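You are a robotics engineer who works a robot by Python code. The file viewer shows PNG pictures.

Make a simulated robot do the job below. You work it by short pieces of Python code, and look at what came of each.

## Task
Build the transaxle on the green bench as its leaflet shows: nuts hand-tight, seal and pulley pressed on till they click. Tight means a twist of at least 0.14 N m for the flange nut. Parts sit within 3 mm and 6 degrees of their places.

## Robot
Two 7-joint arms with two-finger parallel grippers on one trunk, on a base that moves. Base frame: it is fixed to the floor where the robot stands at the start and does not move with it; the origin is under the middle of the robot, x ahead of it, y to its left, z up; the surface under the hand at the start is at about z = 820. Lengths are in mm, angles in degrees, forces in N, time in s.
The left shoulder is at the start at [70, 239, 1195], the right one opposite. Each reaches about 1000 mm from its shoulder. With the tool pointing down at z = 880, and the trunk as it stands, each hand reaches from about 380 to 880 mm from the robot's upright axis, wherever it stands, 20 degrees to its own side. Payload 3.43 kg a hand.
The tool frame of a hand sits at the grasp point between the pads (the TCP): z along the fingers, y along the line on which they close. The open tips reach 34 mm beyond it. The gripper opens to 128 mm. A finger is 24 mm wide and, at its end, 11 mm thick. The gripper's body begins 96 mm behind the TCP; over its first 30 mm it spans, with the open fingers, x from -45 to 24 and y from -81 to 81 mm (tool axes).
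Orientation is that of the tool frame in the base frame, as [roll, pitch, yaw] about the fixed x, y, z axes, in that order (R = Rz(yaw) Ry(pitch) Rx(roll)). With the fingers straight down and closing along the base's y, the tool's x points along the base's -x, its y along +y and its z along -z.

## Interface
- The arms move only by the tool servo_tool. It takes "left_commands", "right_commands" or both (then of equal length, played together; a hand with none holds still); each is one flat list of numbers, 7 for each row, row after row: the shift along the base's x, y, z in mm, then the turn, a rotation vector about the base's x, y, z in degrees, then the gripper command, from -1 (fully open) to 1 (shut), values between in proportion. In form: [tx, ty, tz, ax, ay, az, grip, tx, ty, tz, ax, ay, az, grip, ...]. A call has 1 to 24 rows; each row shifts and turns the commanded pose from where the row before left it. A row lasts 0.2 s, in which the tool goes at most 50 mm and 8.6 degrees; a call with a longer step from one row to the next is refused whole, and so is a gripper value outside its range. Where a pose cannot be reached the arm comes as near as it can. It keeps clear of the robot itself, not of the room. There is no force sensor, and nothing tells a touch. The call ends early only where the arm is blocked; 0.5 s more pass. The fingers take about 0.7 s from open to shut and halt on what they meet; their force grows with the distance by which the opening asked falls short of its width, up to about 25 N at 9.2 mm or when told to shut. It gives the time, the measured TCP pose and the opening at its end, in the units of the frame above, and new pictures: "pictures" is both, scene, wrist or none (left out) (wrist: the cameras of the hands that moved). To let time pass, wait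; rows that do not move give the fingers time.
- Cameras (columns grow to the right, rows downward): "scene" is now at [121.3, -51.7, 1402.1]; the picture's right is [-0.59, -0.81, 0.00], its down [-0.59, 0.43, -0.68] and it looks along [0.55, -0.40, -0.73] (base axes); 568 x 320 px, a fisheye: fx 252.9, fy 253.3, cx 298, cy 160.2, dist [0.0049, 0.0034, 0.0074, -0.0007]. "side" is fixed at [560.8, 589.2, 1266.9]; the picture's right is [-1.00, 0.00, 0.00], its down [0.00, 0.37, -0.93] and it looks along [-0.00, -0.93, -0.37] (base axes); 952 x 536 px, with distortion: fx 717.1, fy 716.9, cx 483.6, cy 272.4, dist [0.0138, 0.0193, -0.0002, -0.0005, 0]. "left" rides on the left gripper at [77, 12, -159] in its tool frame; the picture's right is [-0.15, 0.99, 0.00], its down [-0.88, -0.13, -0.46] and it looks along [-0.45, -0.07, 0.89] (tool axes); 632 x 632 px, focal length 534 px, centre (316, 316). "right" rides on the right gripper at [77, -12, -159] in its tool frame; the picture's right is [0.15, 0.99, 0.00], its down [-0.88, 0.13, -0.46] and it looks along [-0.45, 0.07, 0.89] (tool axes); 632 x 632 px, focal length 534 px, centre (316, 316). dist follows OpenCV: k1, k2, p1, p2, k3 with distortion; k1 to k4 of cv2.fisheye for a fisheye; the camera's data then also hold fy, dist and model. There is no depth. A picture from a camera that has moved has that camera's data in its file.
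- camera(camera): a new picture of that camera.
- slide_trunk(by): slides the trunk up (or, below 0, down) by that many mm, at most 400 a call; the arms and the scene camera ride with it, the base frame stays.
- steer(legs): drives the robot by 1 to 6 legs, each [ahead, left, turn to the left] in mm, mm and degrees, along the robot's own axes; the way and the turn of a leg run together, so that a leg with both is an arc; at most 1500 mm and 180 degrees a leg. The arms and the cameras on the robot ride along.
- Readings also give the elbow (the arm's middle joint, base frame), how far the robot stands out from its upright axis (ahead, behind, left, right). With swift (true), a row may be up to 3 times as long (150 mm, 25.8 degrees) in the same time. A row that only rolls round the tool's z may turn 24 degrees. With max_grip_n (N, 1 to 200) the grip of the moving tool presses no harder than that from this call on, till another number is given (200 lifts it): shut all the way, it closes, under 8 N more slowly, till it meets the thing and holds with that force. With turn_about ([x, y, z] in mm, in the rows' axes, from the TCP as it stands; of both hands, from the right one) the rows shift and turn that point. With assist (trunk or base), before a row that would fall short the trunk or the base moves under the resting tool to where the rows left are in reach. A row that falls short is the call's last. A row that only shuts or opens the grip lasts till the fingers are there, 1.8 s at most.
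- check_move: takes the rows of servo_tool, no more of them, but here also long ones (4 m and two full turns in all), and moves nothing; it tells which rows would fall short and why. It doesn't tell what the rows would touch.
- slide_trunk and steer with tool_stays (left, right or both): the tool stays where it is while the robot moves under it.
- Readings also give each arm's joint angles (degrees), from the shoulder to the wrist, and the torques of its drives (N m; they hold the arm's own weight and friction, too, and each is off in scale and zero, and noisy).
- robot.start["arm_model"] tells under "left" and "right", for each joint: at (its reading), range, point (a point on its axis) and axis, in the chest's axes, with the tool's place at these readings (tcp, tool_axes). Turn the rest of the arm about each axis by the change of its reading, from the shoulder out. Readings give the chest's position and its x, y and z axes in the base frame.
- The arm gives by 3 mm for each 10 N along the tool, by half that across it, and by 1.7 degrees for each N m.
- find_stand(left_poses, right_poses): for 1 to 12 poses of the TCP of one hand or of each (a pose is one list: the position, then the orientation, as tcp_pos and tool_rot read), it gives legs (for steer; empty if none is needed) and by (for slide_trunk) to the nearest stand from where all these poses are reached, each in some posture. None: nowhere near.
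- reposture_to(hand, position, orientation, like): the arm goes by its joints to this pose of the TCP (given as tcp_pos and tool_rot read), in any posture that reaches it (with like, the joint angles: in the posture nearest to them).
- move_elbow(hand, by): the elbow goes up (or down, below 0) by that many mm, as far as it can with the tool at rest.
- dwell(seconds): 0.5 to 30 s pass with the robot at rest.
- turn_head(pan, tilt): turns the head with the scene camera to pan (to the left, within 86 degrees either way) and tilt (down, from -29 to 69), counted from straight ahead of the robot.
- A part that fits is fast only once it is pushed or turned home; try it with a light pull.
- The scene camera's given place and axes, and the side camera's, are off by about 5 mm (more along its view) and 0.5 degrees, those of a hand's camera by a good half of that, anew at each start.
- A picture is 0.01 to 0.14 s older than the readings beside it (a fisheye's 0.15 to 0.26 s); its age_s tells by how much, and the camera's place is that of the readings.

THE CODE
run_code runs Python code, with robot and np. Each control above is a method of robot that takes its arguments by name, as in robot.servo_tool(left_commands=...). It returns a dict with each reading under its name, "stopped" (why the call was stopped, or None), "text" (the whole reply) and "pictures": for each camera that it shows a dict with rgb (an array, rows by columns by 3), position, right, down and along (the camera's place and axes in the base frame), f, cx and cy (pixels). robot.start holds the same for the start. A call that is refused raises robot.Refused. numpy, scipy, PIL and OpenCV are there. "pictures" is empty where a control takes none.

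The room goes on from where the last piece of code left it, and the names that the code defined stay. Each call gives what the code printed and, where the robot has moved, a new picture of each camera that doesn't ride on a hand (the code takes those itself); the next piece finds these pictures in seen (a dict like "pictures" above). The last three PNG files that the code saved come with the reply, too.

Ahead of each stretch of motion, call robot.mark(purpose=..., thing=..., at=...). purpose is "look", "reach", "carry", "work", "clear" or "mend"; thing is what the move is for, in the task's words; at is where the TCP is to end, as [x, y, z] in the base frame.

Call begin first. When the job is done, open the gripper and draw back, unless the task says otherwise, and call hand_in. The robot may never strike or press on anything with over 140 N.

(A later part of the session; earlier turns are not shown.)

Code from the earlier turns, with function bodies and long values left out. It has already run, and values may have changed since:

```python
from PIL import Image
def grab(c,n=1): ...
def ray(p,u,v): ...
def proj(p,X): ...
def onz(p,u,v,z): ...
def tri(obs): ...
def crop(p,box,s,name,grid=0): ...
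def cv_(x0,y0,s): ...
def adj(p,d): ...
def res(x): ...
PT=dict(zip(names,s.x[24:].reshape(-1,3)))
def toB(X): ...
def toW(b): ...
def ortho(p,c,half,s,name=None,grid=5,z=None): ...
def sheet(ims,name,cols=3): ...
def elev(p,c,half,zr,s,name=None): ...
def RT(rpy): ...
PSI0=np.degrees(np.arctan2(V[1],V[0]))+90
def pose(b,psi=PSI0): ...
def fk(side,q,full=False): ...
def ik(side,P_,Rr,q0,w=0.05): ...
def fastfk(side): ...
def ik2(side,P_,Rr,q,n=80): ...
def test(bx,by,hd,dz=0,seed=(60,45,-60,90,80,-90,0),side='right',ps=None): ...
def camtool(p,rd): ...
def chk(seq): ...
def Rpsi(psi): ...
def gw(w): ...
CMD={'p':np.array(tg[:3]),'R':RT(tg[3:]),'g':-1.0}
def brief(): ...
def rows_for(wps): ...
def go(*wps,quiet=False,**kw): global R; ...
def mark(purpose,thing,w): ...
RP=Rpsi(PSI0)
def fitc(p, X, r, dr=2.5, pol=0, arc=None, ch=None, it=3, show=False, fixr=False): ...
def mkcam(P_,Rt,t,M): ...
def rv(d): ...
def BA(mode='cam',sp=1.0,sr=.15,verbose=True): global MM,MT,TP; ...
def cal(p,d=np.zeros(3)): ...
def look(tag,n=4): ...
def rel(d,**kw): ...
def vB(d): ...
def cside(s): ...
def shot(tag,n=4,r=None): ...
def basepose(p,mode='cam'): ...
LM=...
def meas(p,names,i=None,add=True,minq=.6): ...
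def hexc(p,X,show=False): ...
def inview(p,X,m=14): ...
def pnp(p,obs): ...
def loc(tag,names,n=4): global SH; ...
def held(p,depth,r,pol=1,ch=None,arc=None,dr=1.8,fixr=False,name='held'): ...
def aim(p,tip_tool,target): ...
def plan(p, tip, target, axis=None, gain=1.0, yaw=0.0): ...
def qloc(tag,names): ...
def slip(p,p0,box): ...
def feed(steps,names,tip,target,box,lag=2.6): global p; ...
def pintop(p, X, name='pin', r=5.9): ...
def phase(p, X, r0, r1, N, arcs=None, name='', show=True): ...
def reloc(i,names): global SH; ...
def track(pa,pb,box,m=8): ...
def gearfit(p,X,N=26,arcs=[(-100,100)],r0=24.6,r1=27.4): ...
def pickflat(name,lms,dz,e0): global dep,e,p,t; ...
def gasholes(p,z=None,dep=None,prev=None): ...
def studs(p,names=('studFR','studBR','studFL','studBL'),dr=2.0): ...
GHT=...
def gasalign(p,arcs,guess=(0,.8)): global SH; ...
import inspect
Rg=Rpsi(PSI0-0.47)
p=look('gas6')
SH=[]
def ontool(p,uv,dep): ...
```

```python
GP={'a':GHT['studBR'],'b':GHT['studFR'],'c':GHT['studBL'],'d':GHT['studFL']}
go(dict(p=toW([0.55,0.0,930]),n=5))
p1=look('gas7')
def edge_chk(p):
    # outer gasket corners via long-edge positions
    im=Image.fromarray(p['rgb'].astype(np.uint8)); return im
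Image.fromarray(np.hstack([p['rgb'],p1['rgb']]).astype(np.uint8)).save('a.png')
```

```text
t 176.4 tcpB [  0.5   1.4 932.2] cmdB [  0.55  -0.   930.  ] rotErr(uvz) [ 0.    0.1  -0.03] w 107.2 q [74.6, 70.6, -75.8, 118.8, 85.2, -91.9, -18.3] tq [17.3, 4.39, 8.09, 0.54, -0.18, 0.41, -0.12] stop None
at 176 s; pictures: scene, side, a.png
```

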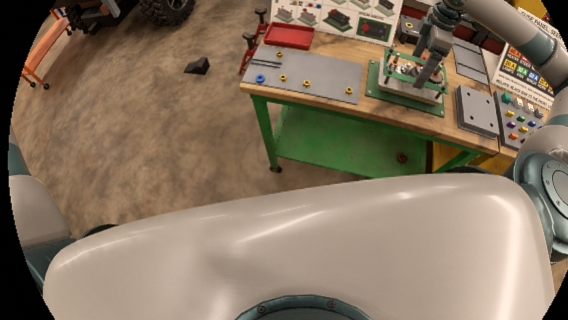

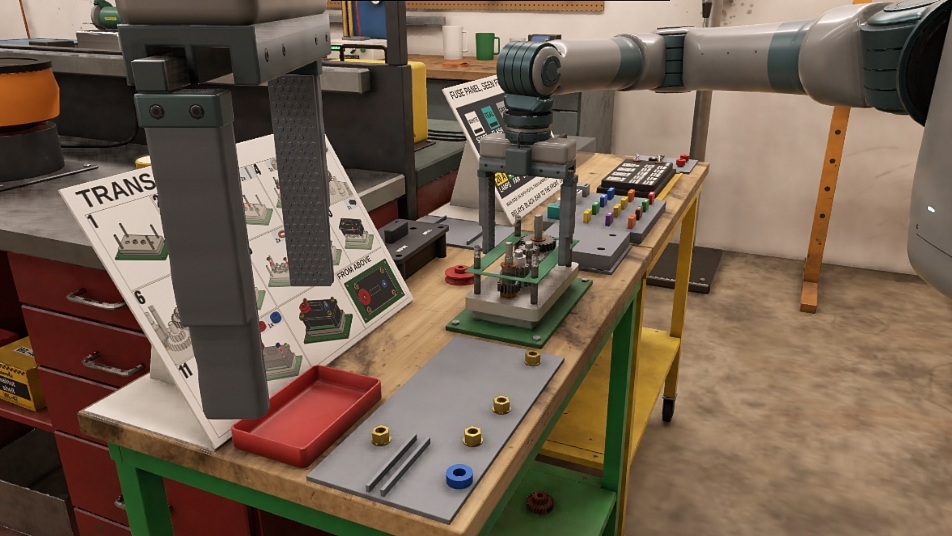

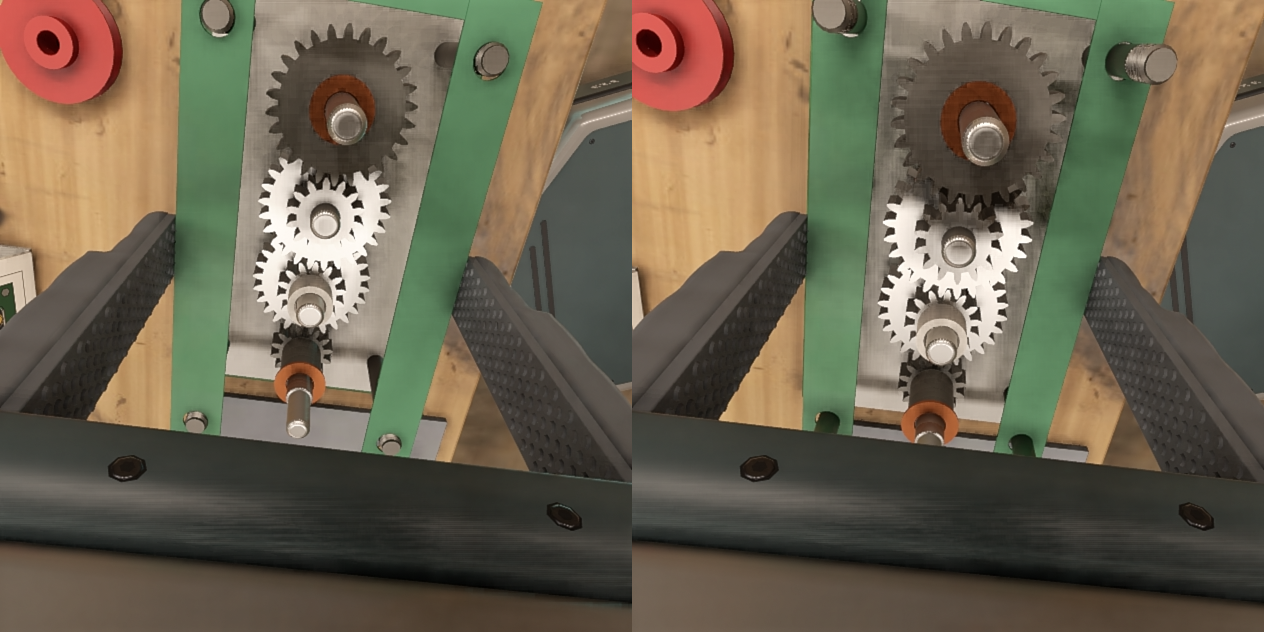

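```python
go(dict(p=toW([0.55,-0.1,897]),n=6))
p2=look('gas8')
Image.fromarray(np.hstack([p1['rgb'],p2['rgb']]).astype(np.uint8)).save('a.png')
elev(cside(grab('side',4)),toW([0,0,880]),130,(840,960),4,'c.png')
```

```text
t 178.0 tcpB [  0.9    1.46 898.6 ] cmdB [  0.55  -0.1  897.  ] rotErr(uvz) [-0.1   0.1  -0.03] w 107.2 q [71.2, 70.4, -77.1, 118.2, 82.1, -88.5, -18.6] tq [17.37, 5.13, 8.83, 1.08, -0.28, 0.28, -0.14] stop None
at 178 s; pictures: scene, side, a.png, c.png
```

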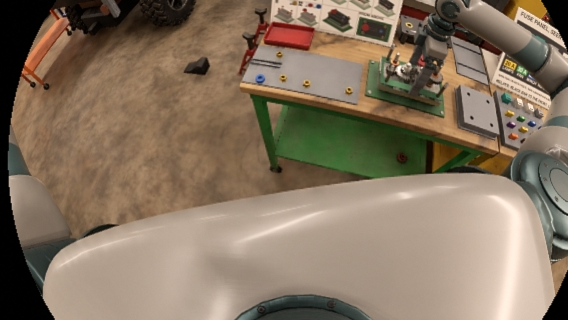

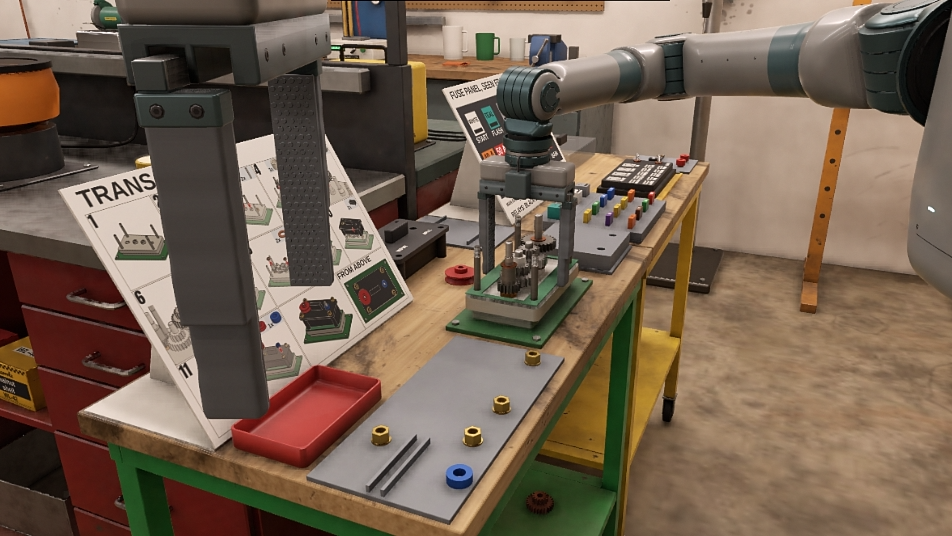

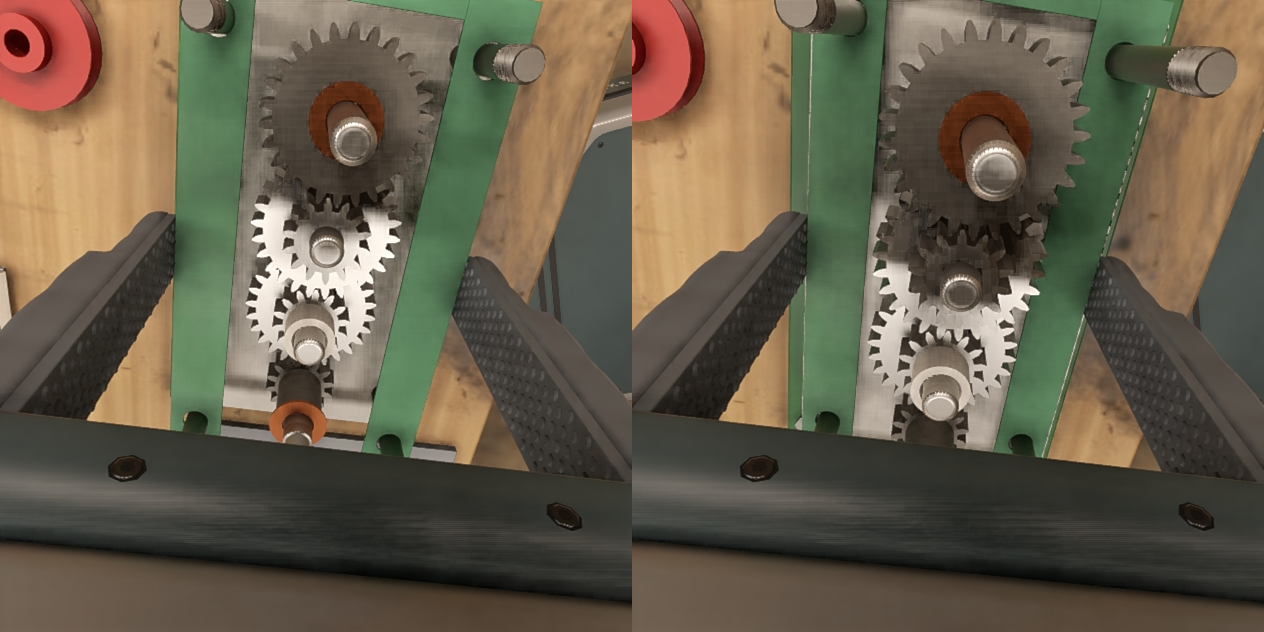

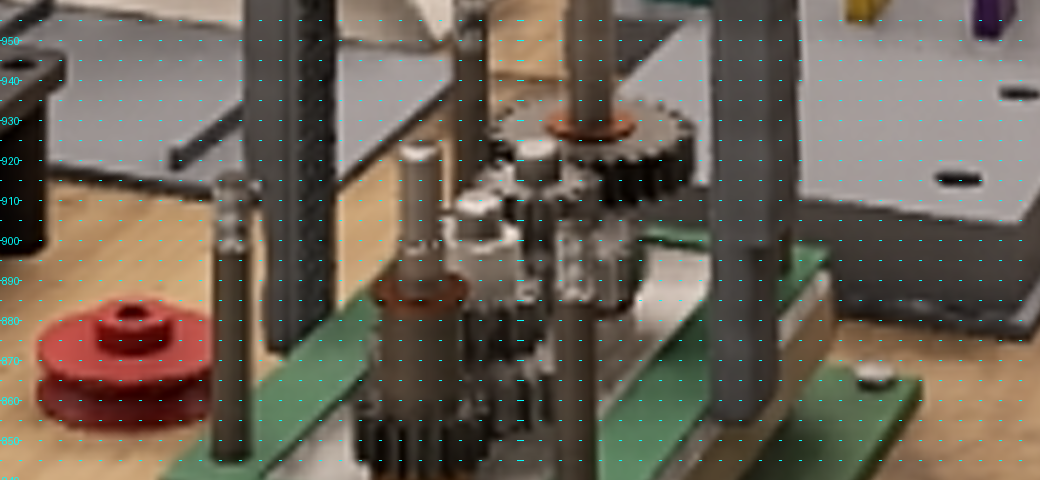

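```python
mark('clear','gasket',toW([0.55,0,1015]))
go(dict(p=CMD['p'],g=gw(120),n=2),dict(p=CMD['p'],n=1),dict(p=toW([0.55,0,1015]),R=RP,step=35))
pG=loc('gasdone',['studFR','studBR','studFL','studBL','boltFR','boltBR','boltFL','boltBL','pulley','nut1'])
sheet(SH,'s.png',5)
Image.fromarray(pG['rgb'].astype(np.uint8)).resize((1264,1264),Image.LANCZOS).save('a.png')
cs=cside(grab('side',4)); crop(cs,(440,210,600,345),7,'c.png',0)
```

```text
t 180.3 tcpB [   2.54    2.95 1016.6 ] cmdB [   0.55   -0.   1015.  ] rotErr(uvz) [ 0.   0.2 -0.1] w 120.3 q [81.2, 70.0, -69.7, 118.2, 92.9, -101.7, -18.3] tq [18.51, 1.43, 8.74, -0.6, 0.03, 0.17, -0.11] stop None
   studFR [0.31 0.12] 3.86 0.99 
   studBR [0.14 0.17] 3.97 0.93 
   studFL [-0.21  0.09] 3.89 0.64 
   studBL [-0.16  0.34] 3.9 0.64 
   boltFL [-1.95  0.68] 314.68 0 REJ
   boltBL [0.17 0.78] 83.09 1.0 
   pulley [0.17 0.07] 5.12 1.0 
   nut1 [-0.11  0.23] 5.25 0.92 
  pnp n 7 rms px 0.29 tcp [   2.16    2.86 1016.09] true-cmd [1.61 2.86 1.09] tilt [-0.27 -0.01]
at 180 s; pictures: scene, side, s.png, a.png, c.png
```

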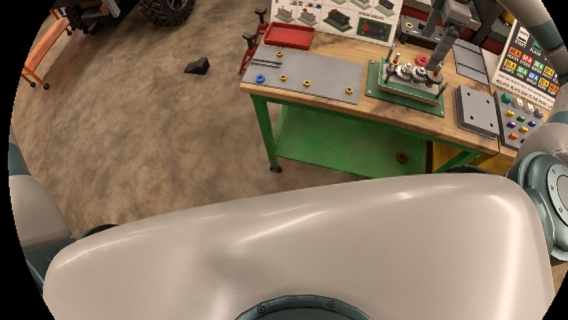

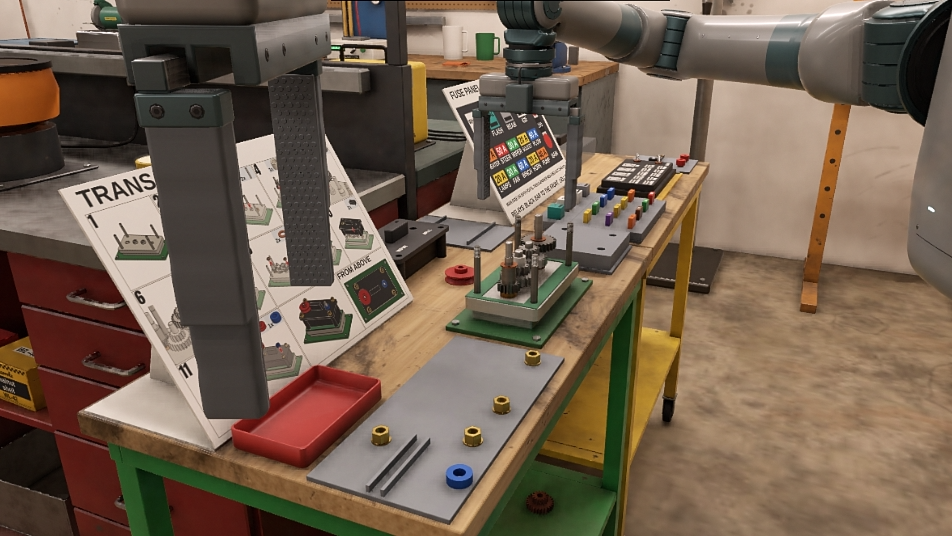

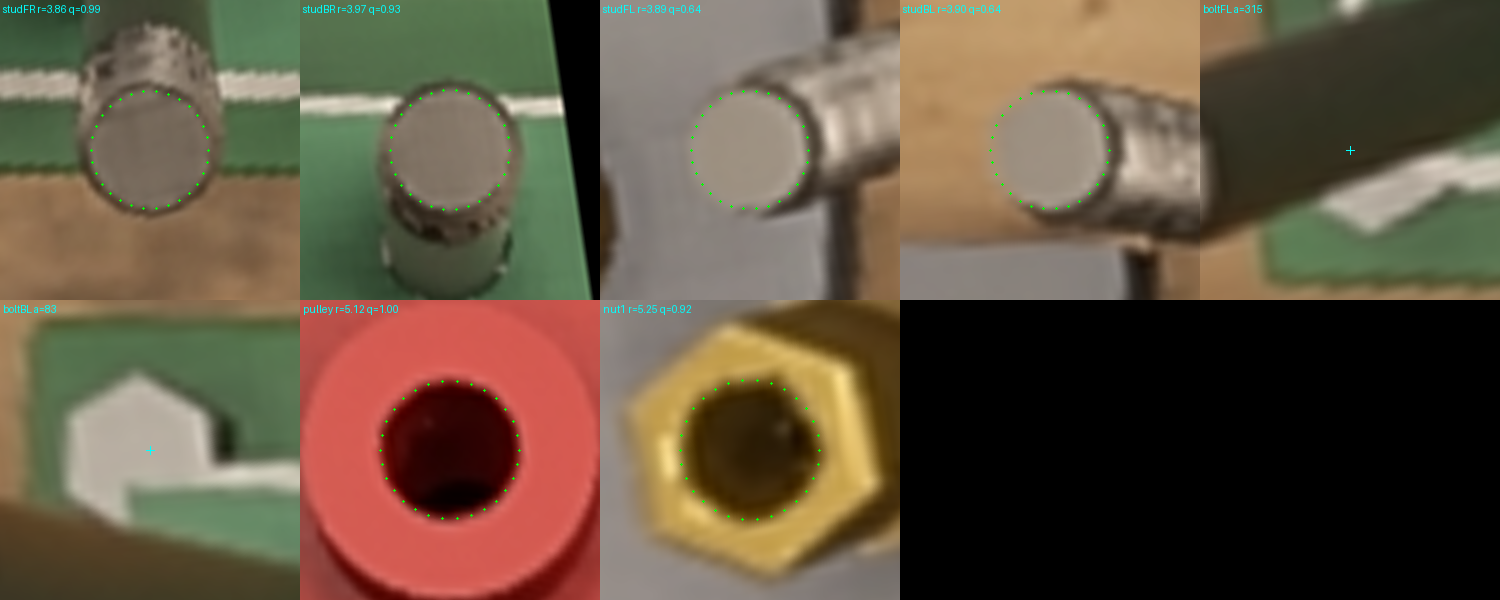

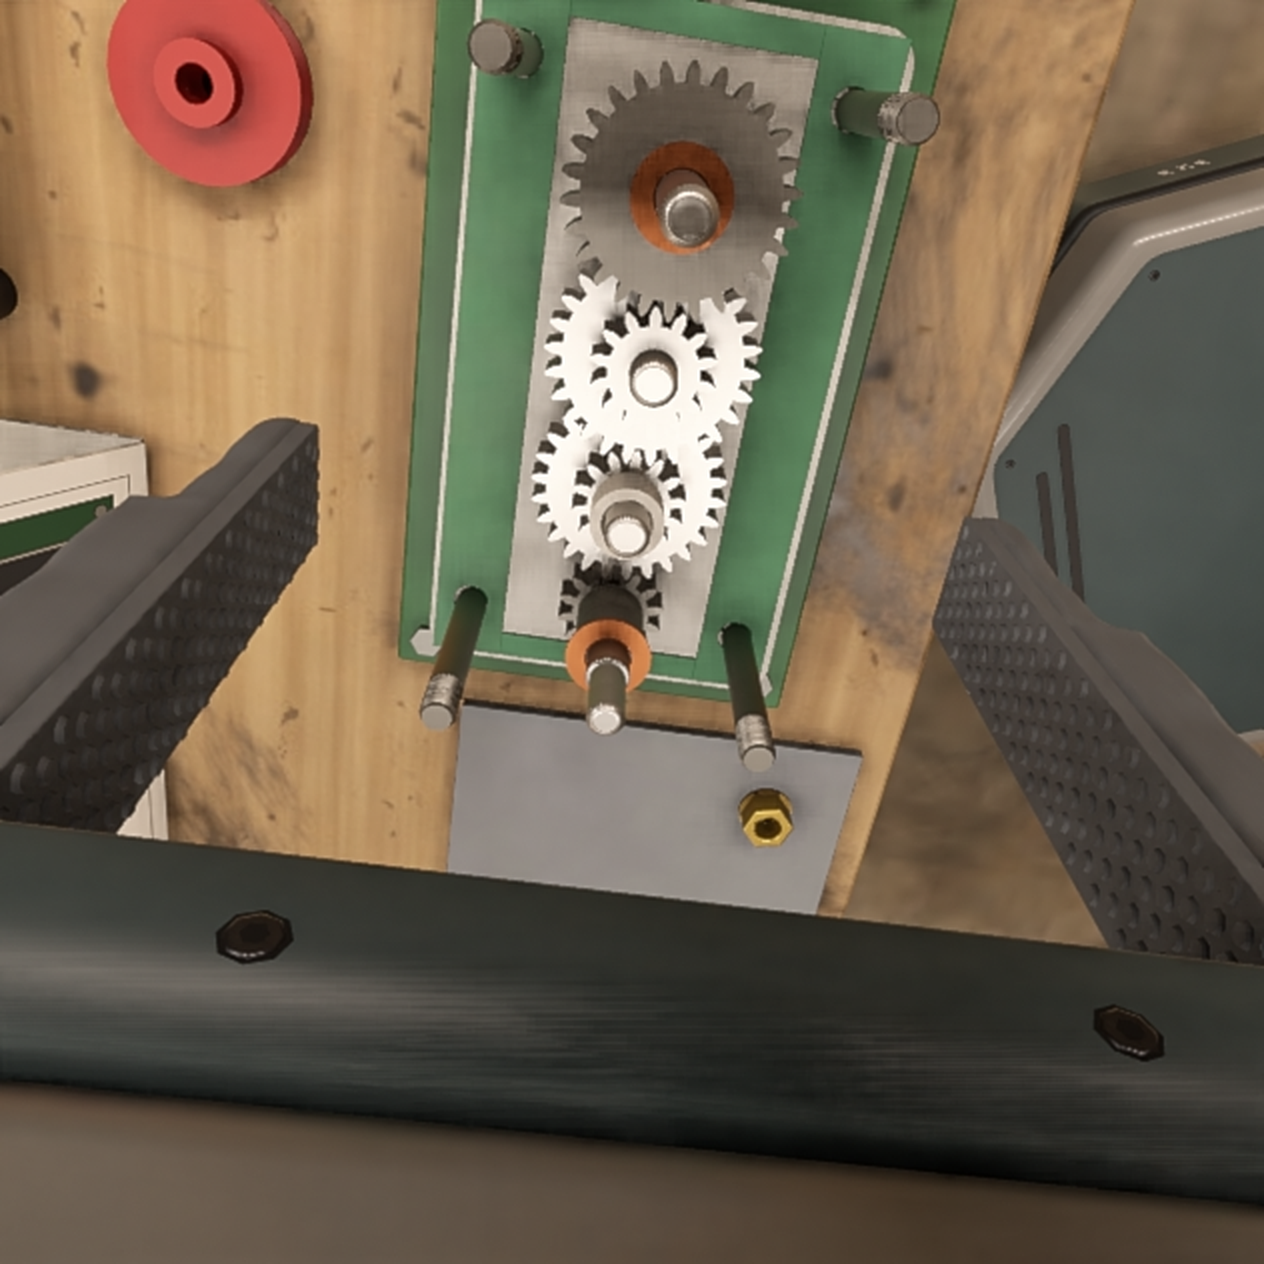

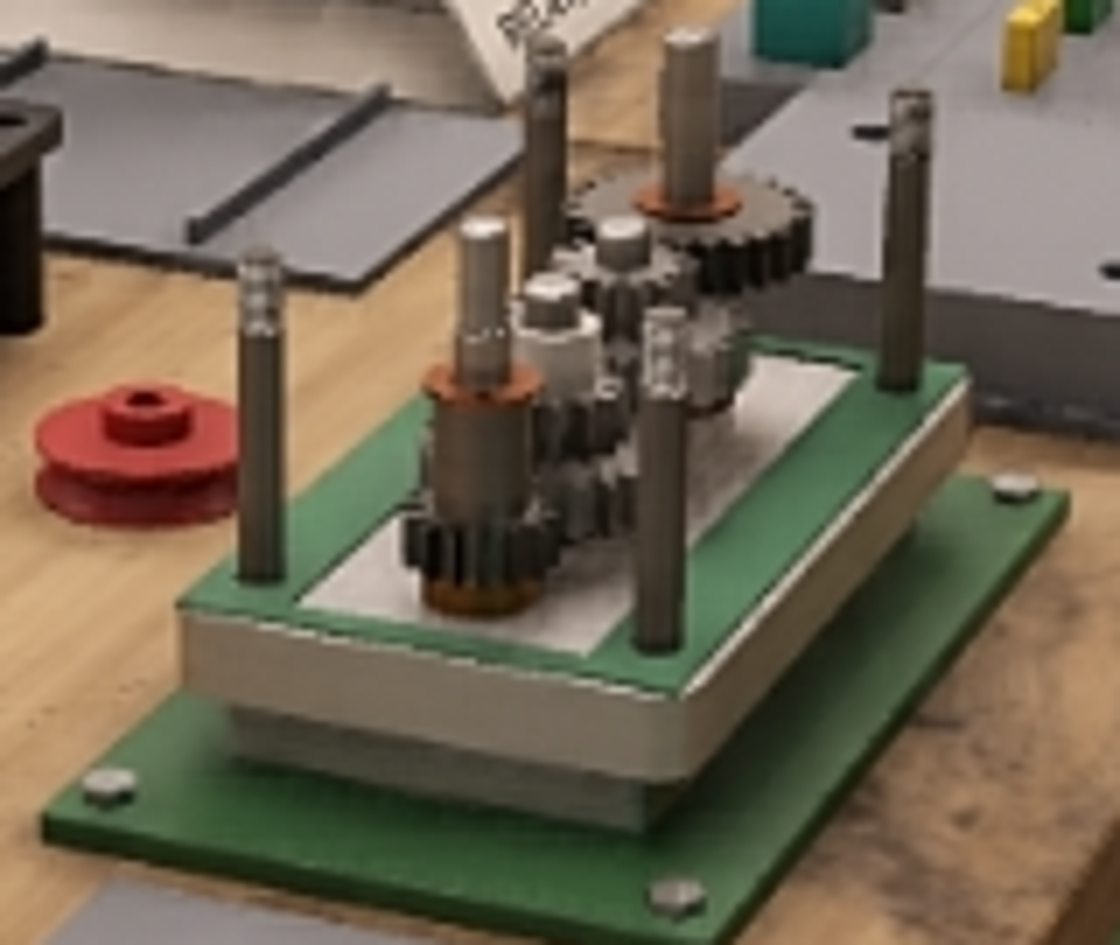

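```python
mark('reach','cover',toW([66,255,912]))
Rc=Rpsi(PSI0+1.6)
go(dict(p=toW([30,110,1012]),R=Rc,g=gw(80),step=45),dict(p=toW([64,250,985]),g=gw(44),step=45),dict(p=toW([66,254,965]),step=20))
pC=loc('covhov',['covFR','covFL','covAx','covIn','pulley'])
sheet(SH,'s.png',5)
Image.fromarray(pC['rgb'].astype(np.uint8)).resize((1264,1264),Image.LANCZOS).save('a.png')
cs=cside(grab('side',4)); crop(cs,(370,180,490,300),8,'c.png',0)
```

```text
t 182.8 tcpB [ 65.88 254.51 967.1 ] cmdB [ 66. 254. 965.] rotErr(uvz) [-0.  0. -0.] w 44.0 q [83.2, 52.1, -74.0, 56.8, 80.6, -96.3, -64.2] tq [25.94, 2.02, 6.7, 1.87, -0.04, 0.34, -0.11] stop None
Traceback (most recent call last):
  File "code88", line 4, in <module>
    pC=loc('covhov',['covFR','covFL','covAx','covIn','pulley'])
  File "code24", line 25, in loc
    obs=meas(p,[k for k in names if inview(p,PT[k])])
  File "code23", line 31, in meas
    r_,pol,ch=LM[n]; X,rr,q=fitc(p,PT[n],r_,2.2,pol,ch=ch,show=n)
              ~~^^^
KeyError: 'covFR'
at 183 s; pictures: scene, side
```

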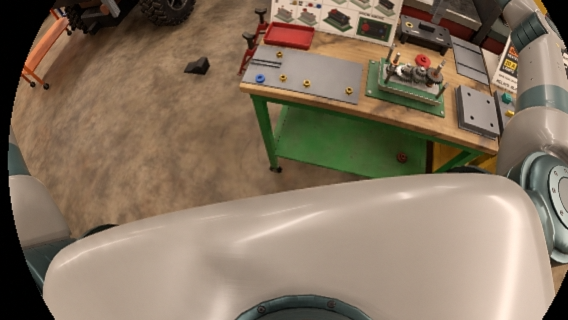

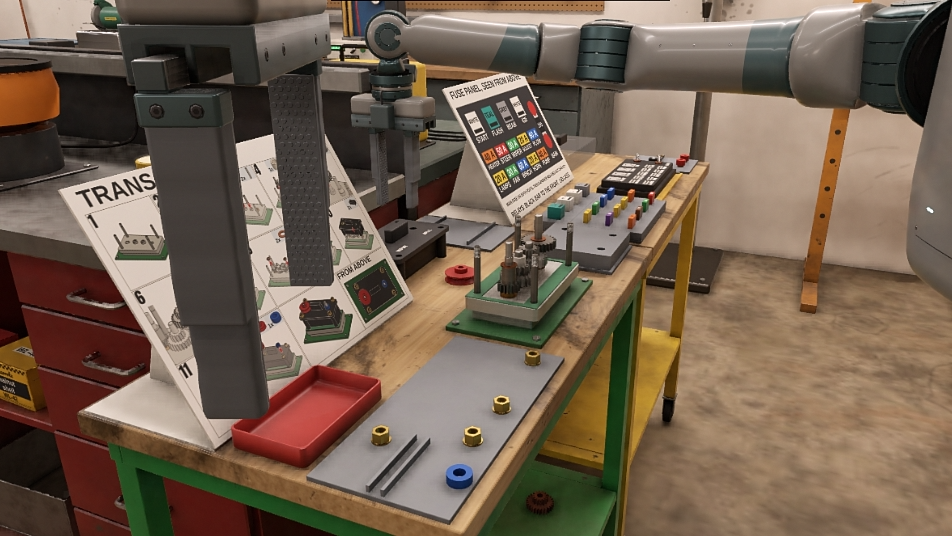

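```python
pC=look('covhov'); SH=[]
print(LM)
PT['covBR']=toW([142,300.3,875.3]); PT['covBL']=toW([-14.1,295.9,875.3])
CH={}
for n,r in [('covFR',5.25),('covBR',5.25),('covFL',5.25),('covBL',5.25),('covAx',6.2),('covIn',6.2)]:
    X,rr,q=fitc(pC,PT[n],r,2.5,1,show=n); CH[n]=X; print(n,toB(X),round(rr,2),q)
sheet(SH,'s.png',3)
Image.fromarray(pC['rgb'].astype(np.uint8)).resize((1264,1264),Image.LANCZOS).save('a.png')
cs=cside(grab('side',4)); crop(cs,(370,180,490,300),8,'c.png',0)
```

```text
{'H1': (9.6, 1, None), 'H4': (9.6, 1, None), 'B2': (6.4, 1, None), 'B3': (6.4, 1, None), 'pulley': (5.05, 1, None), 'spB': (10.08, -1, None), 'spF': (10.08, -1, None), 'studFR': (4.05, -1, None), 'studBR': (4.05, -1, None), 'studFL': (4.05, -1, None), 'studBL': (4.05, -1, None), 'gearR': (6.02, 1, None), 'gearL': (6.02, 1, None), 'bushL': (12.08, -1, (1, 0, -1)), 'nut1': (5.35, 1, None), 'nut2': (5.35, 1, None), 'nut3': (5.35, 1, None), 'nut4': (5.35, 1, None), 'seal': (13, -1, (-1, 0, 1)), 'wash1': (12, -1, (1, 0, -1)), 'wash2': (12, -1, (1, 0, -1)), 'bush4': (7.08, 1, None), 'bush1': (7.08, 1, None), 'pinA': (4.9, -1, None), 'pinB': (4.9, -1, None), 'inshaft': (3.6, -1, None), 'axle': (4.9, -1, None), 'bush4o': (12.05, -1, (1, 0, -1)), 'axT': (4.55, -1, None), 'pin3': (5.0, -1, None)}
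covFR [143.94 214.86 875.36] 5.34 (0.0021575007415330916, 1.0)
covBR [141.57 300.83 875.3 ] 5.36 (0.03855792455709528, 0.9777777777777777)
covFL [-12.06 210.59 875.3 ] 5.26 (0.04958164870253867, 1.0)
covBL [-15.52 294.44 875.3 ] 5.4 (0.20342950115474245, 0.28888888888888886)
covAx [119.72 257.19 875.36] 6.2 (0.03763325409829754, 1.0)
covIn [ -2.14 253.89 875.34] 6.17 (0.048795188689876756, 1.0)
at 183 s; pictures: s.png, a.png, c.png
```

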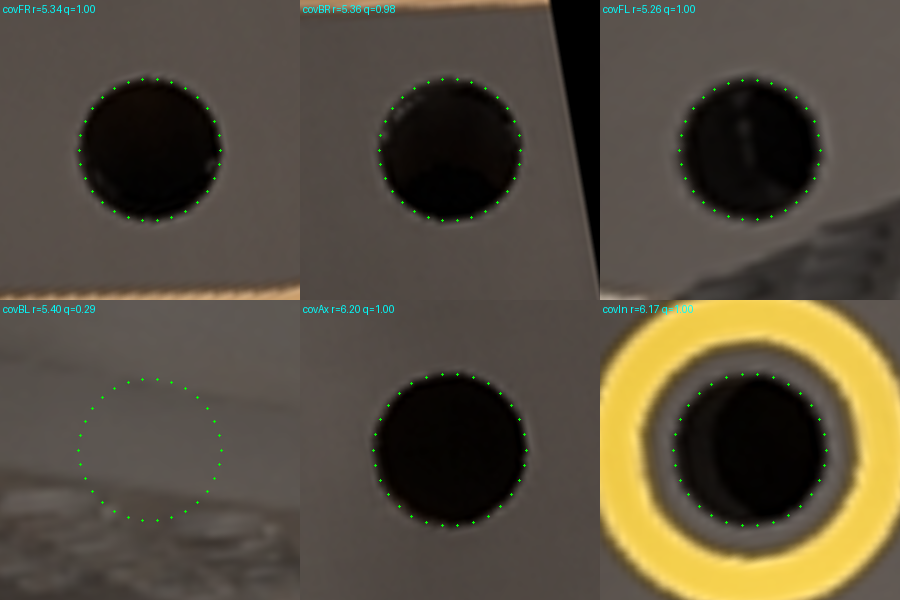

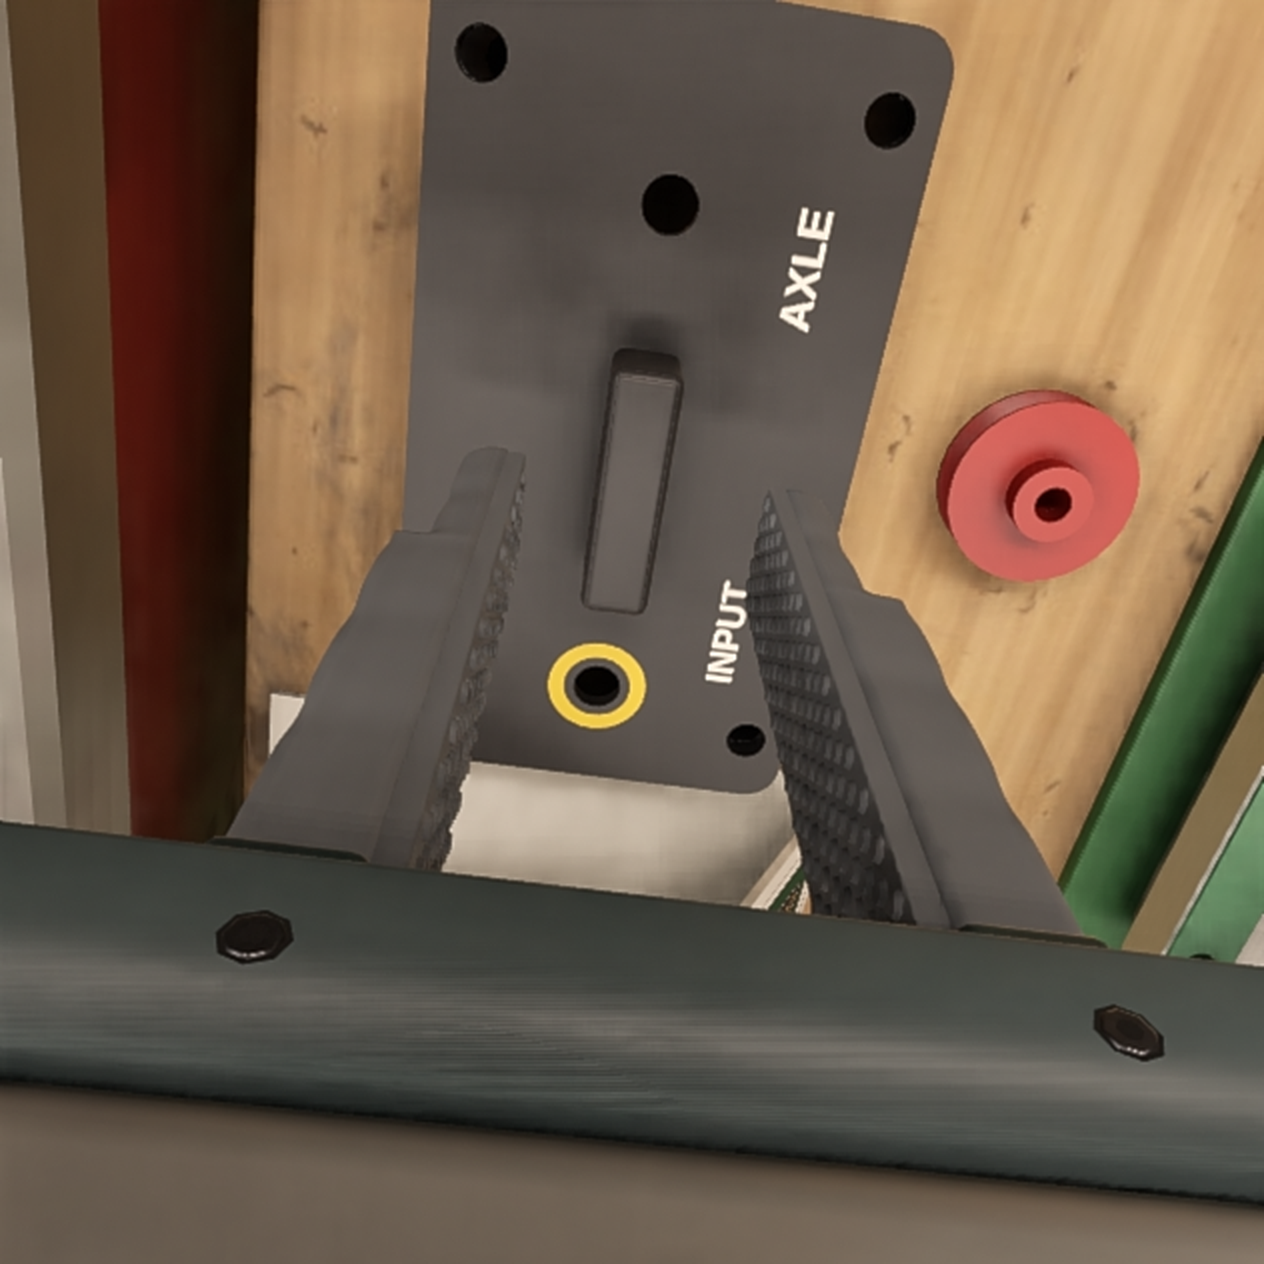

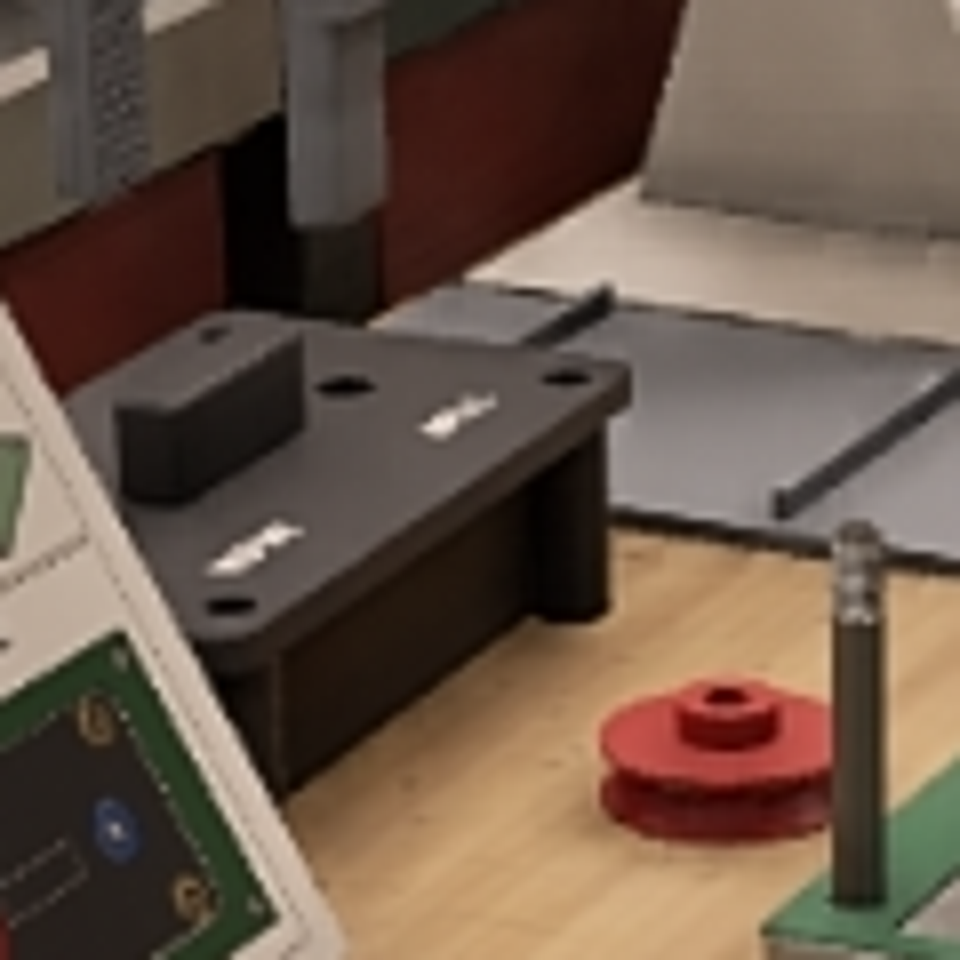

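```python
cc=(CH['covFL']+CH['covBR'])/2; print(toB(cc),toB(pC['tcp']))
for uv in [(308,184),(341.5,189),(322.5,306.5),(291.5,303)]: print(toB(onz(pC,*uv,895.3)))
for n in ['covFR','covBR','covFL','covBL']: LM[n]=(5.32,1,None)
for n in ['covAx','covIn']: LM[n]=(6.2,1,None)
w=plan(pC,[0,0,0],np.r_[cc[:2],912.3],axis=[0,0,1]); print(toB(w['p']))
go(dict(p=w['p']+[0,0,20],R=Rc,step=30),dict(p=w['p'],g=gw(34),n=3))
p=look('covdown'); SH=[]
def covholes(p,dep,prev=None,names=('covFR','covBR','covAx','covIn','covFL','covBL')):
    out={}
    nom=dict(covFR=(78,43),covBR=(78,-43),covFL=(-78,43),covBL=(-78,-43),covAx=(55,0),covIn=(-67,0))
    for n in names:
        x,y=nom[n] if prev is None or n not in prev else prev[n][:2]
        X=p['tcp']+p['Rt']@np.array([x,y,dep])
        if not inview(p,X) and n not in('covBR','covFR'): continue
        X,rr,q=fitc(p,X,LM[n][0],2.5 if prev is None else 1.3,1,show=n); t=p['Rt'].T@(X-p['tcp']); print(' ',n,t,round(rr,2),round(q[1],2))
        if q[1]>.55: out[n]=t
    return out
H=covholes(p,p['tcp'][2]-875.3)
sheet(SH,'s.png',3)
Image.fromarray(p['rgb'].astype(np.uint8)).resize((1264,1264),Image.LANCZOS).save('a.png')
```

```text
[ 64.76 255.71 875.3 ] [ 66.38 254.82 966.09]
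[ 87.49 263.24 895.3 ]
[ 87.87 248.72 895.3 ]
[ 31.15 246.72 895.3 ]
[ 30.42 261.58 895.3 ]
[ 64.38 254.89 911.21]
t 184.3 tcpB [ 65.48 256.42 913.  ] cmdB [ 64.38 254.89 911.21] rotErr(uvz) [-0.1 -0.  -0. ] w 34.1 q [78.4, 51.1, -73.6, 55.2, 79.8, -91.7, -65.0] tq [25.55, 3.0, 7.06, 1.32, -0.01, 0.34, -0.2] stop None
  covFR [77.85 44.26 37.42] 5.37 1.0
  covBR [ 77.75 -41.88  37.42] 5.39 0.89
  covAx [54.67  1.25 37.42] 6.27 0.94
  covIn [-66.85  -0.04  37.42] 7.59 0.51
  covFL [-78.65  44.01  37.42] 4.99 0.39
  covBL [-80.41 -43.09  37.42] 5.14 0.47
at 184 s; pictures: scene, side, s.png, a.png
```

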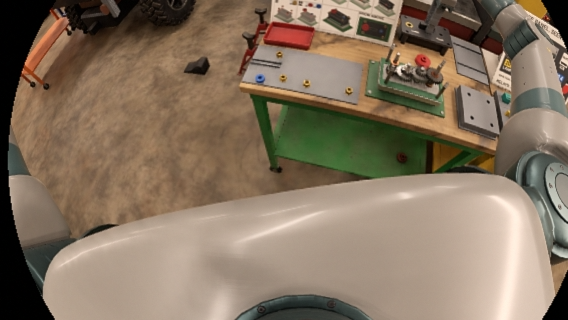

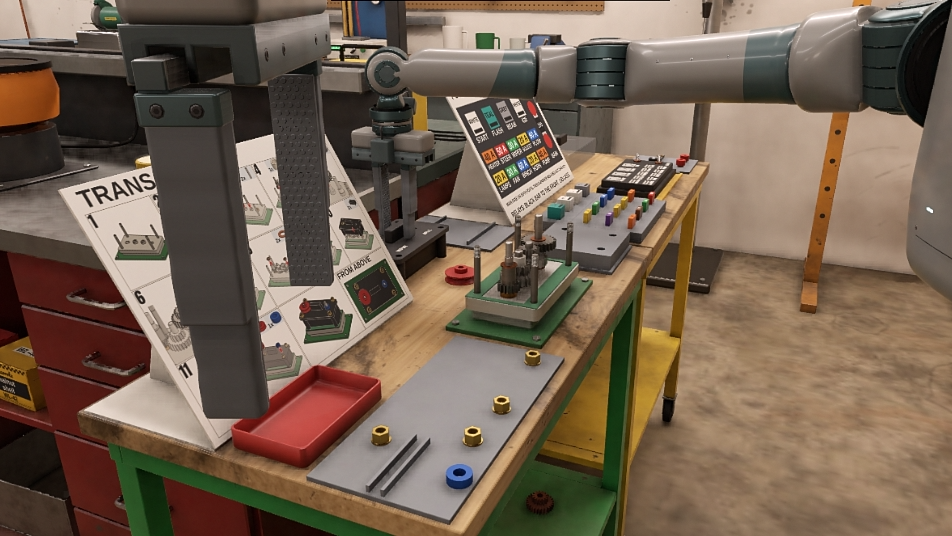

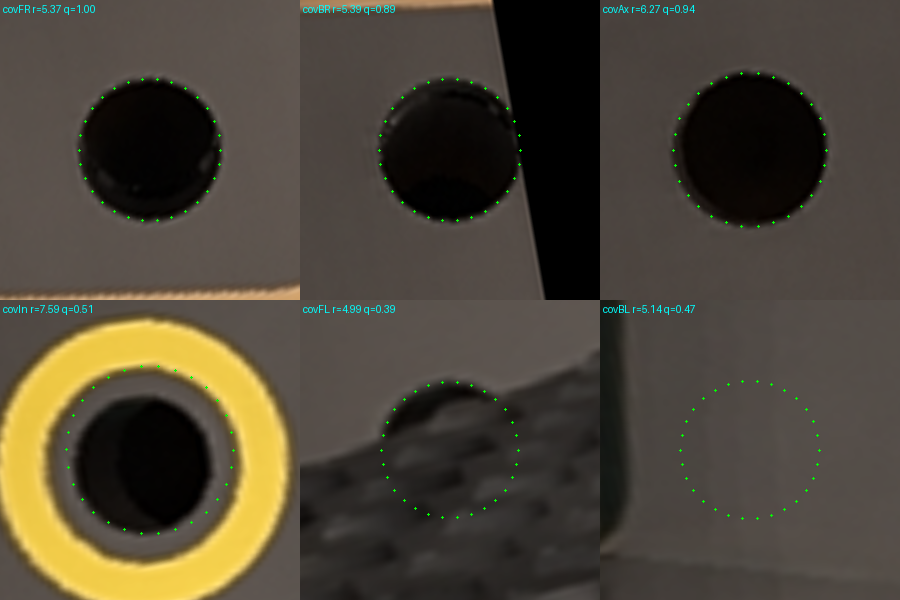

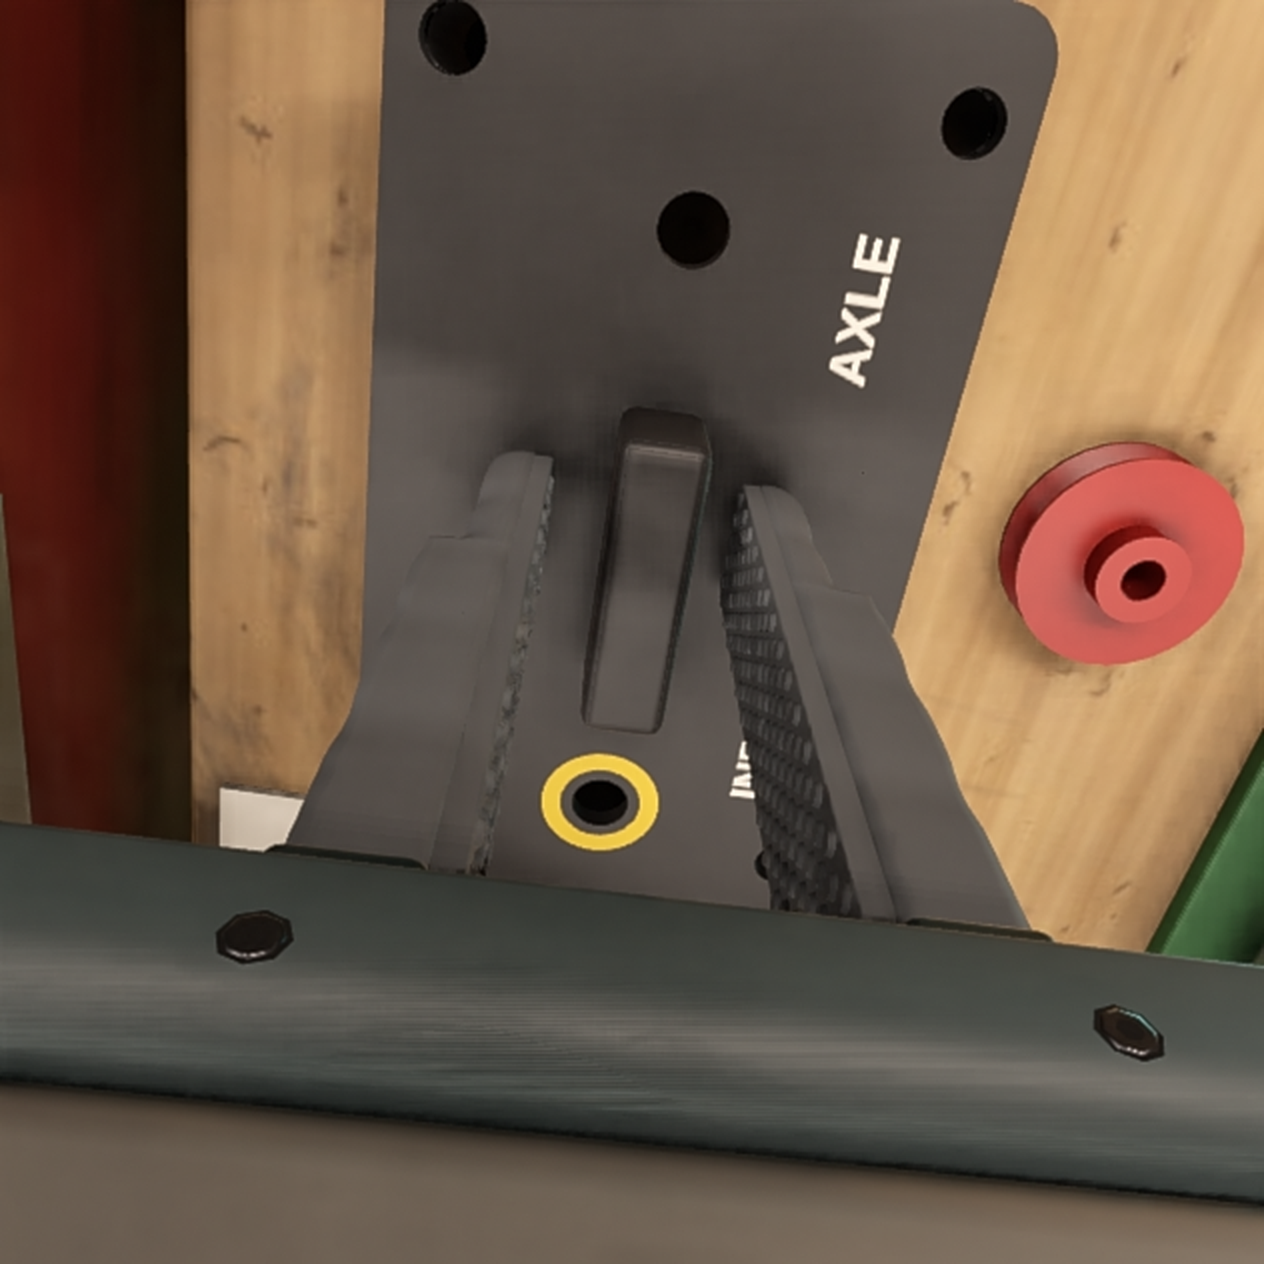

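```python
go(rel([0,-1.1,-0.8],g=gw(22),n=1),rel([0,-1.1,-0.8],g=1,n=1),rel([0,-1.1,-0.8],n=3))
p=look('covgrip'); SH=[]
H0=covholes(p,36.6,prev=dict(covIn=(-67.2,0),covFR=(77.8,43),covBR=(77.8,-43),covAx=(54.7,0)),names=('covFR','covBR','covAx','covIn'))
sheet(SH,'s.png',4)
```

```text
t 185.5 tcpB [ 65.32 255.8  912.8 ] cmdB [ 64.38 253.79 910.41] rotErr(uvz) [-0.  0. -0.] w 16.1 q [78.2, 51.2, -73.6, 55.4, 79.8, -91.5, -64.8] tq [24.85, 2.87, 6.21, 2.09, 0.06, 0.19, -0.24] stop None
  covFR [77.83 42.77 36.6 ] 5.35 1.0
  covBR [ 77.78 -43.14  36.6 ] 5.37 0.82
  covAx [54.74 -0.14 36.6 ] 6.24 1.0
  covIn [-67.11  -0.09  36.6 ] 6.18 0.66
at 186 s; pictures: scene, side, s.png
```

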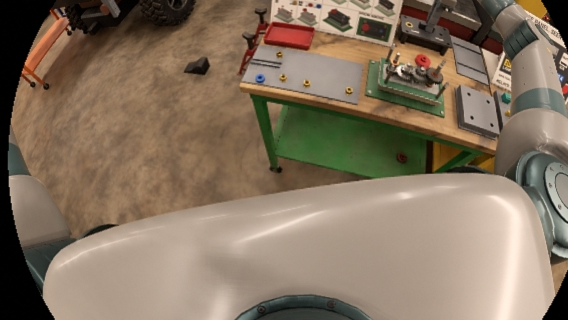

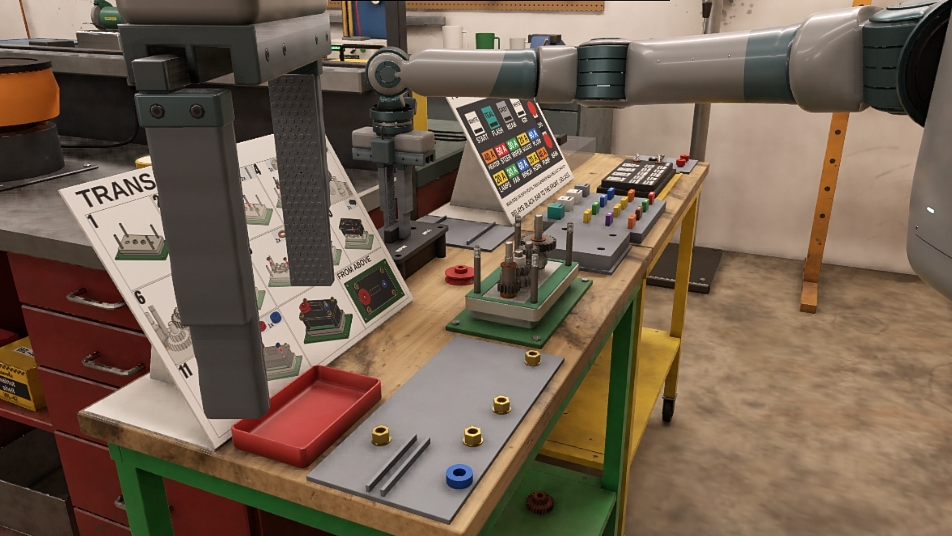

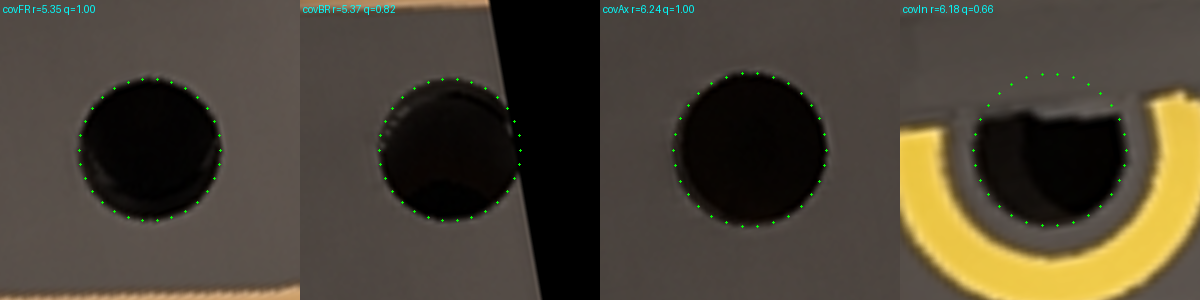

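```python
mark('carry','cover',toW([1.4,0.9,956]))
go(rel([0,0,8],n=1),rel([3,0,45],n=2))
p=look('covlift'); SH=[]
H1=covholes(p,36.6,prev=H0,names=('covFR','covBR','covAx','covIn'))
sheet(SH,'s.png',4)
Image.fromarray(p['rgb'].astype(np.uint8)).resize((1264,1264),Image.LANCZOS).save('a.png')
```

```text
t 187.6 tcpB [ 67.25 253.15 954.5 ] cmdB [ 67.38 253.79 955.41] rotErr(uvz) [-0.2  -0.01 -0.1 ] w 16.1 q [83.7, 52.4, -76.0, 57.4, 81.9, -95.4, -63.8] tq [30.7, 2.47, 10.02, 2.1, 0.08, 0.2, -0.16] stop None
  covFR [77.82 42.76 36.6 ] 5.36 1.0
  covBR [ 77.77 -43.11  36.6 ] 5.38 0.59
  covAx [54.77 -0.12 36.6 ] 6.34 0.86
  covIn [-67.1   -0.11  36.6 ] 6.2 0.66
at 188 s; pictures: scene, side, s.png, a.png
```

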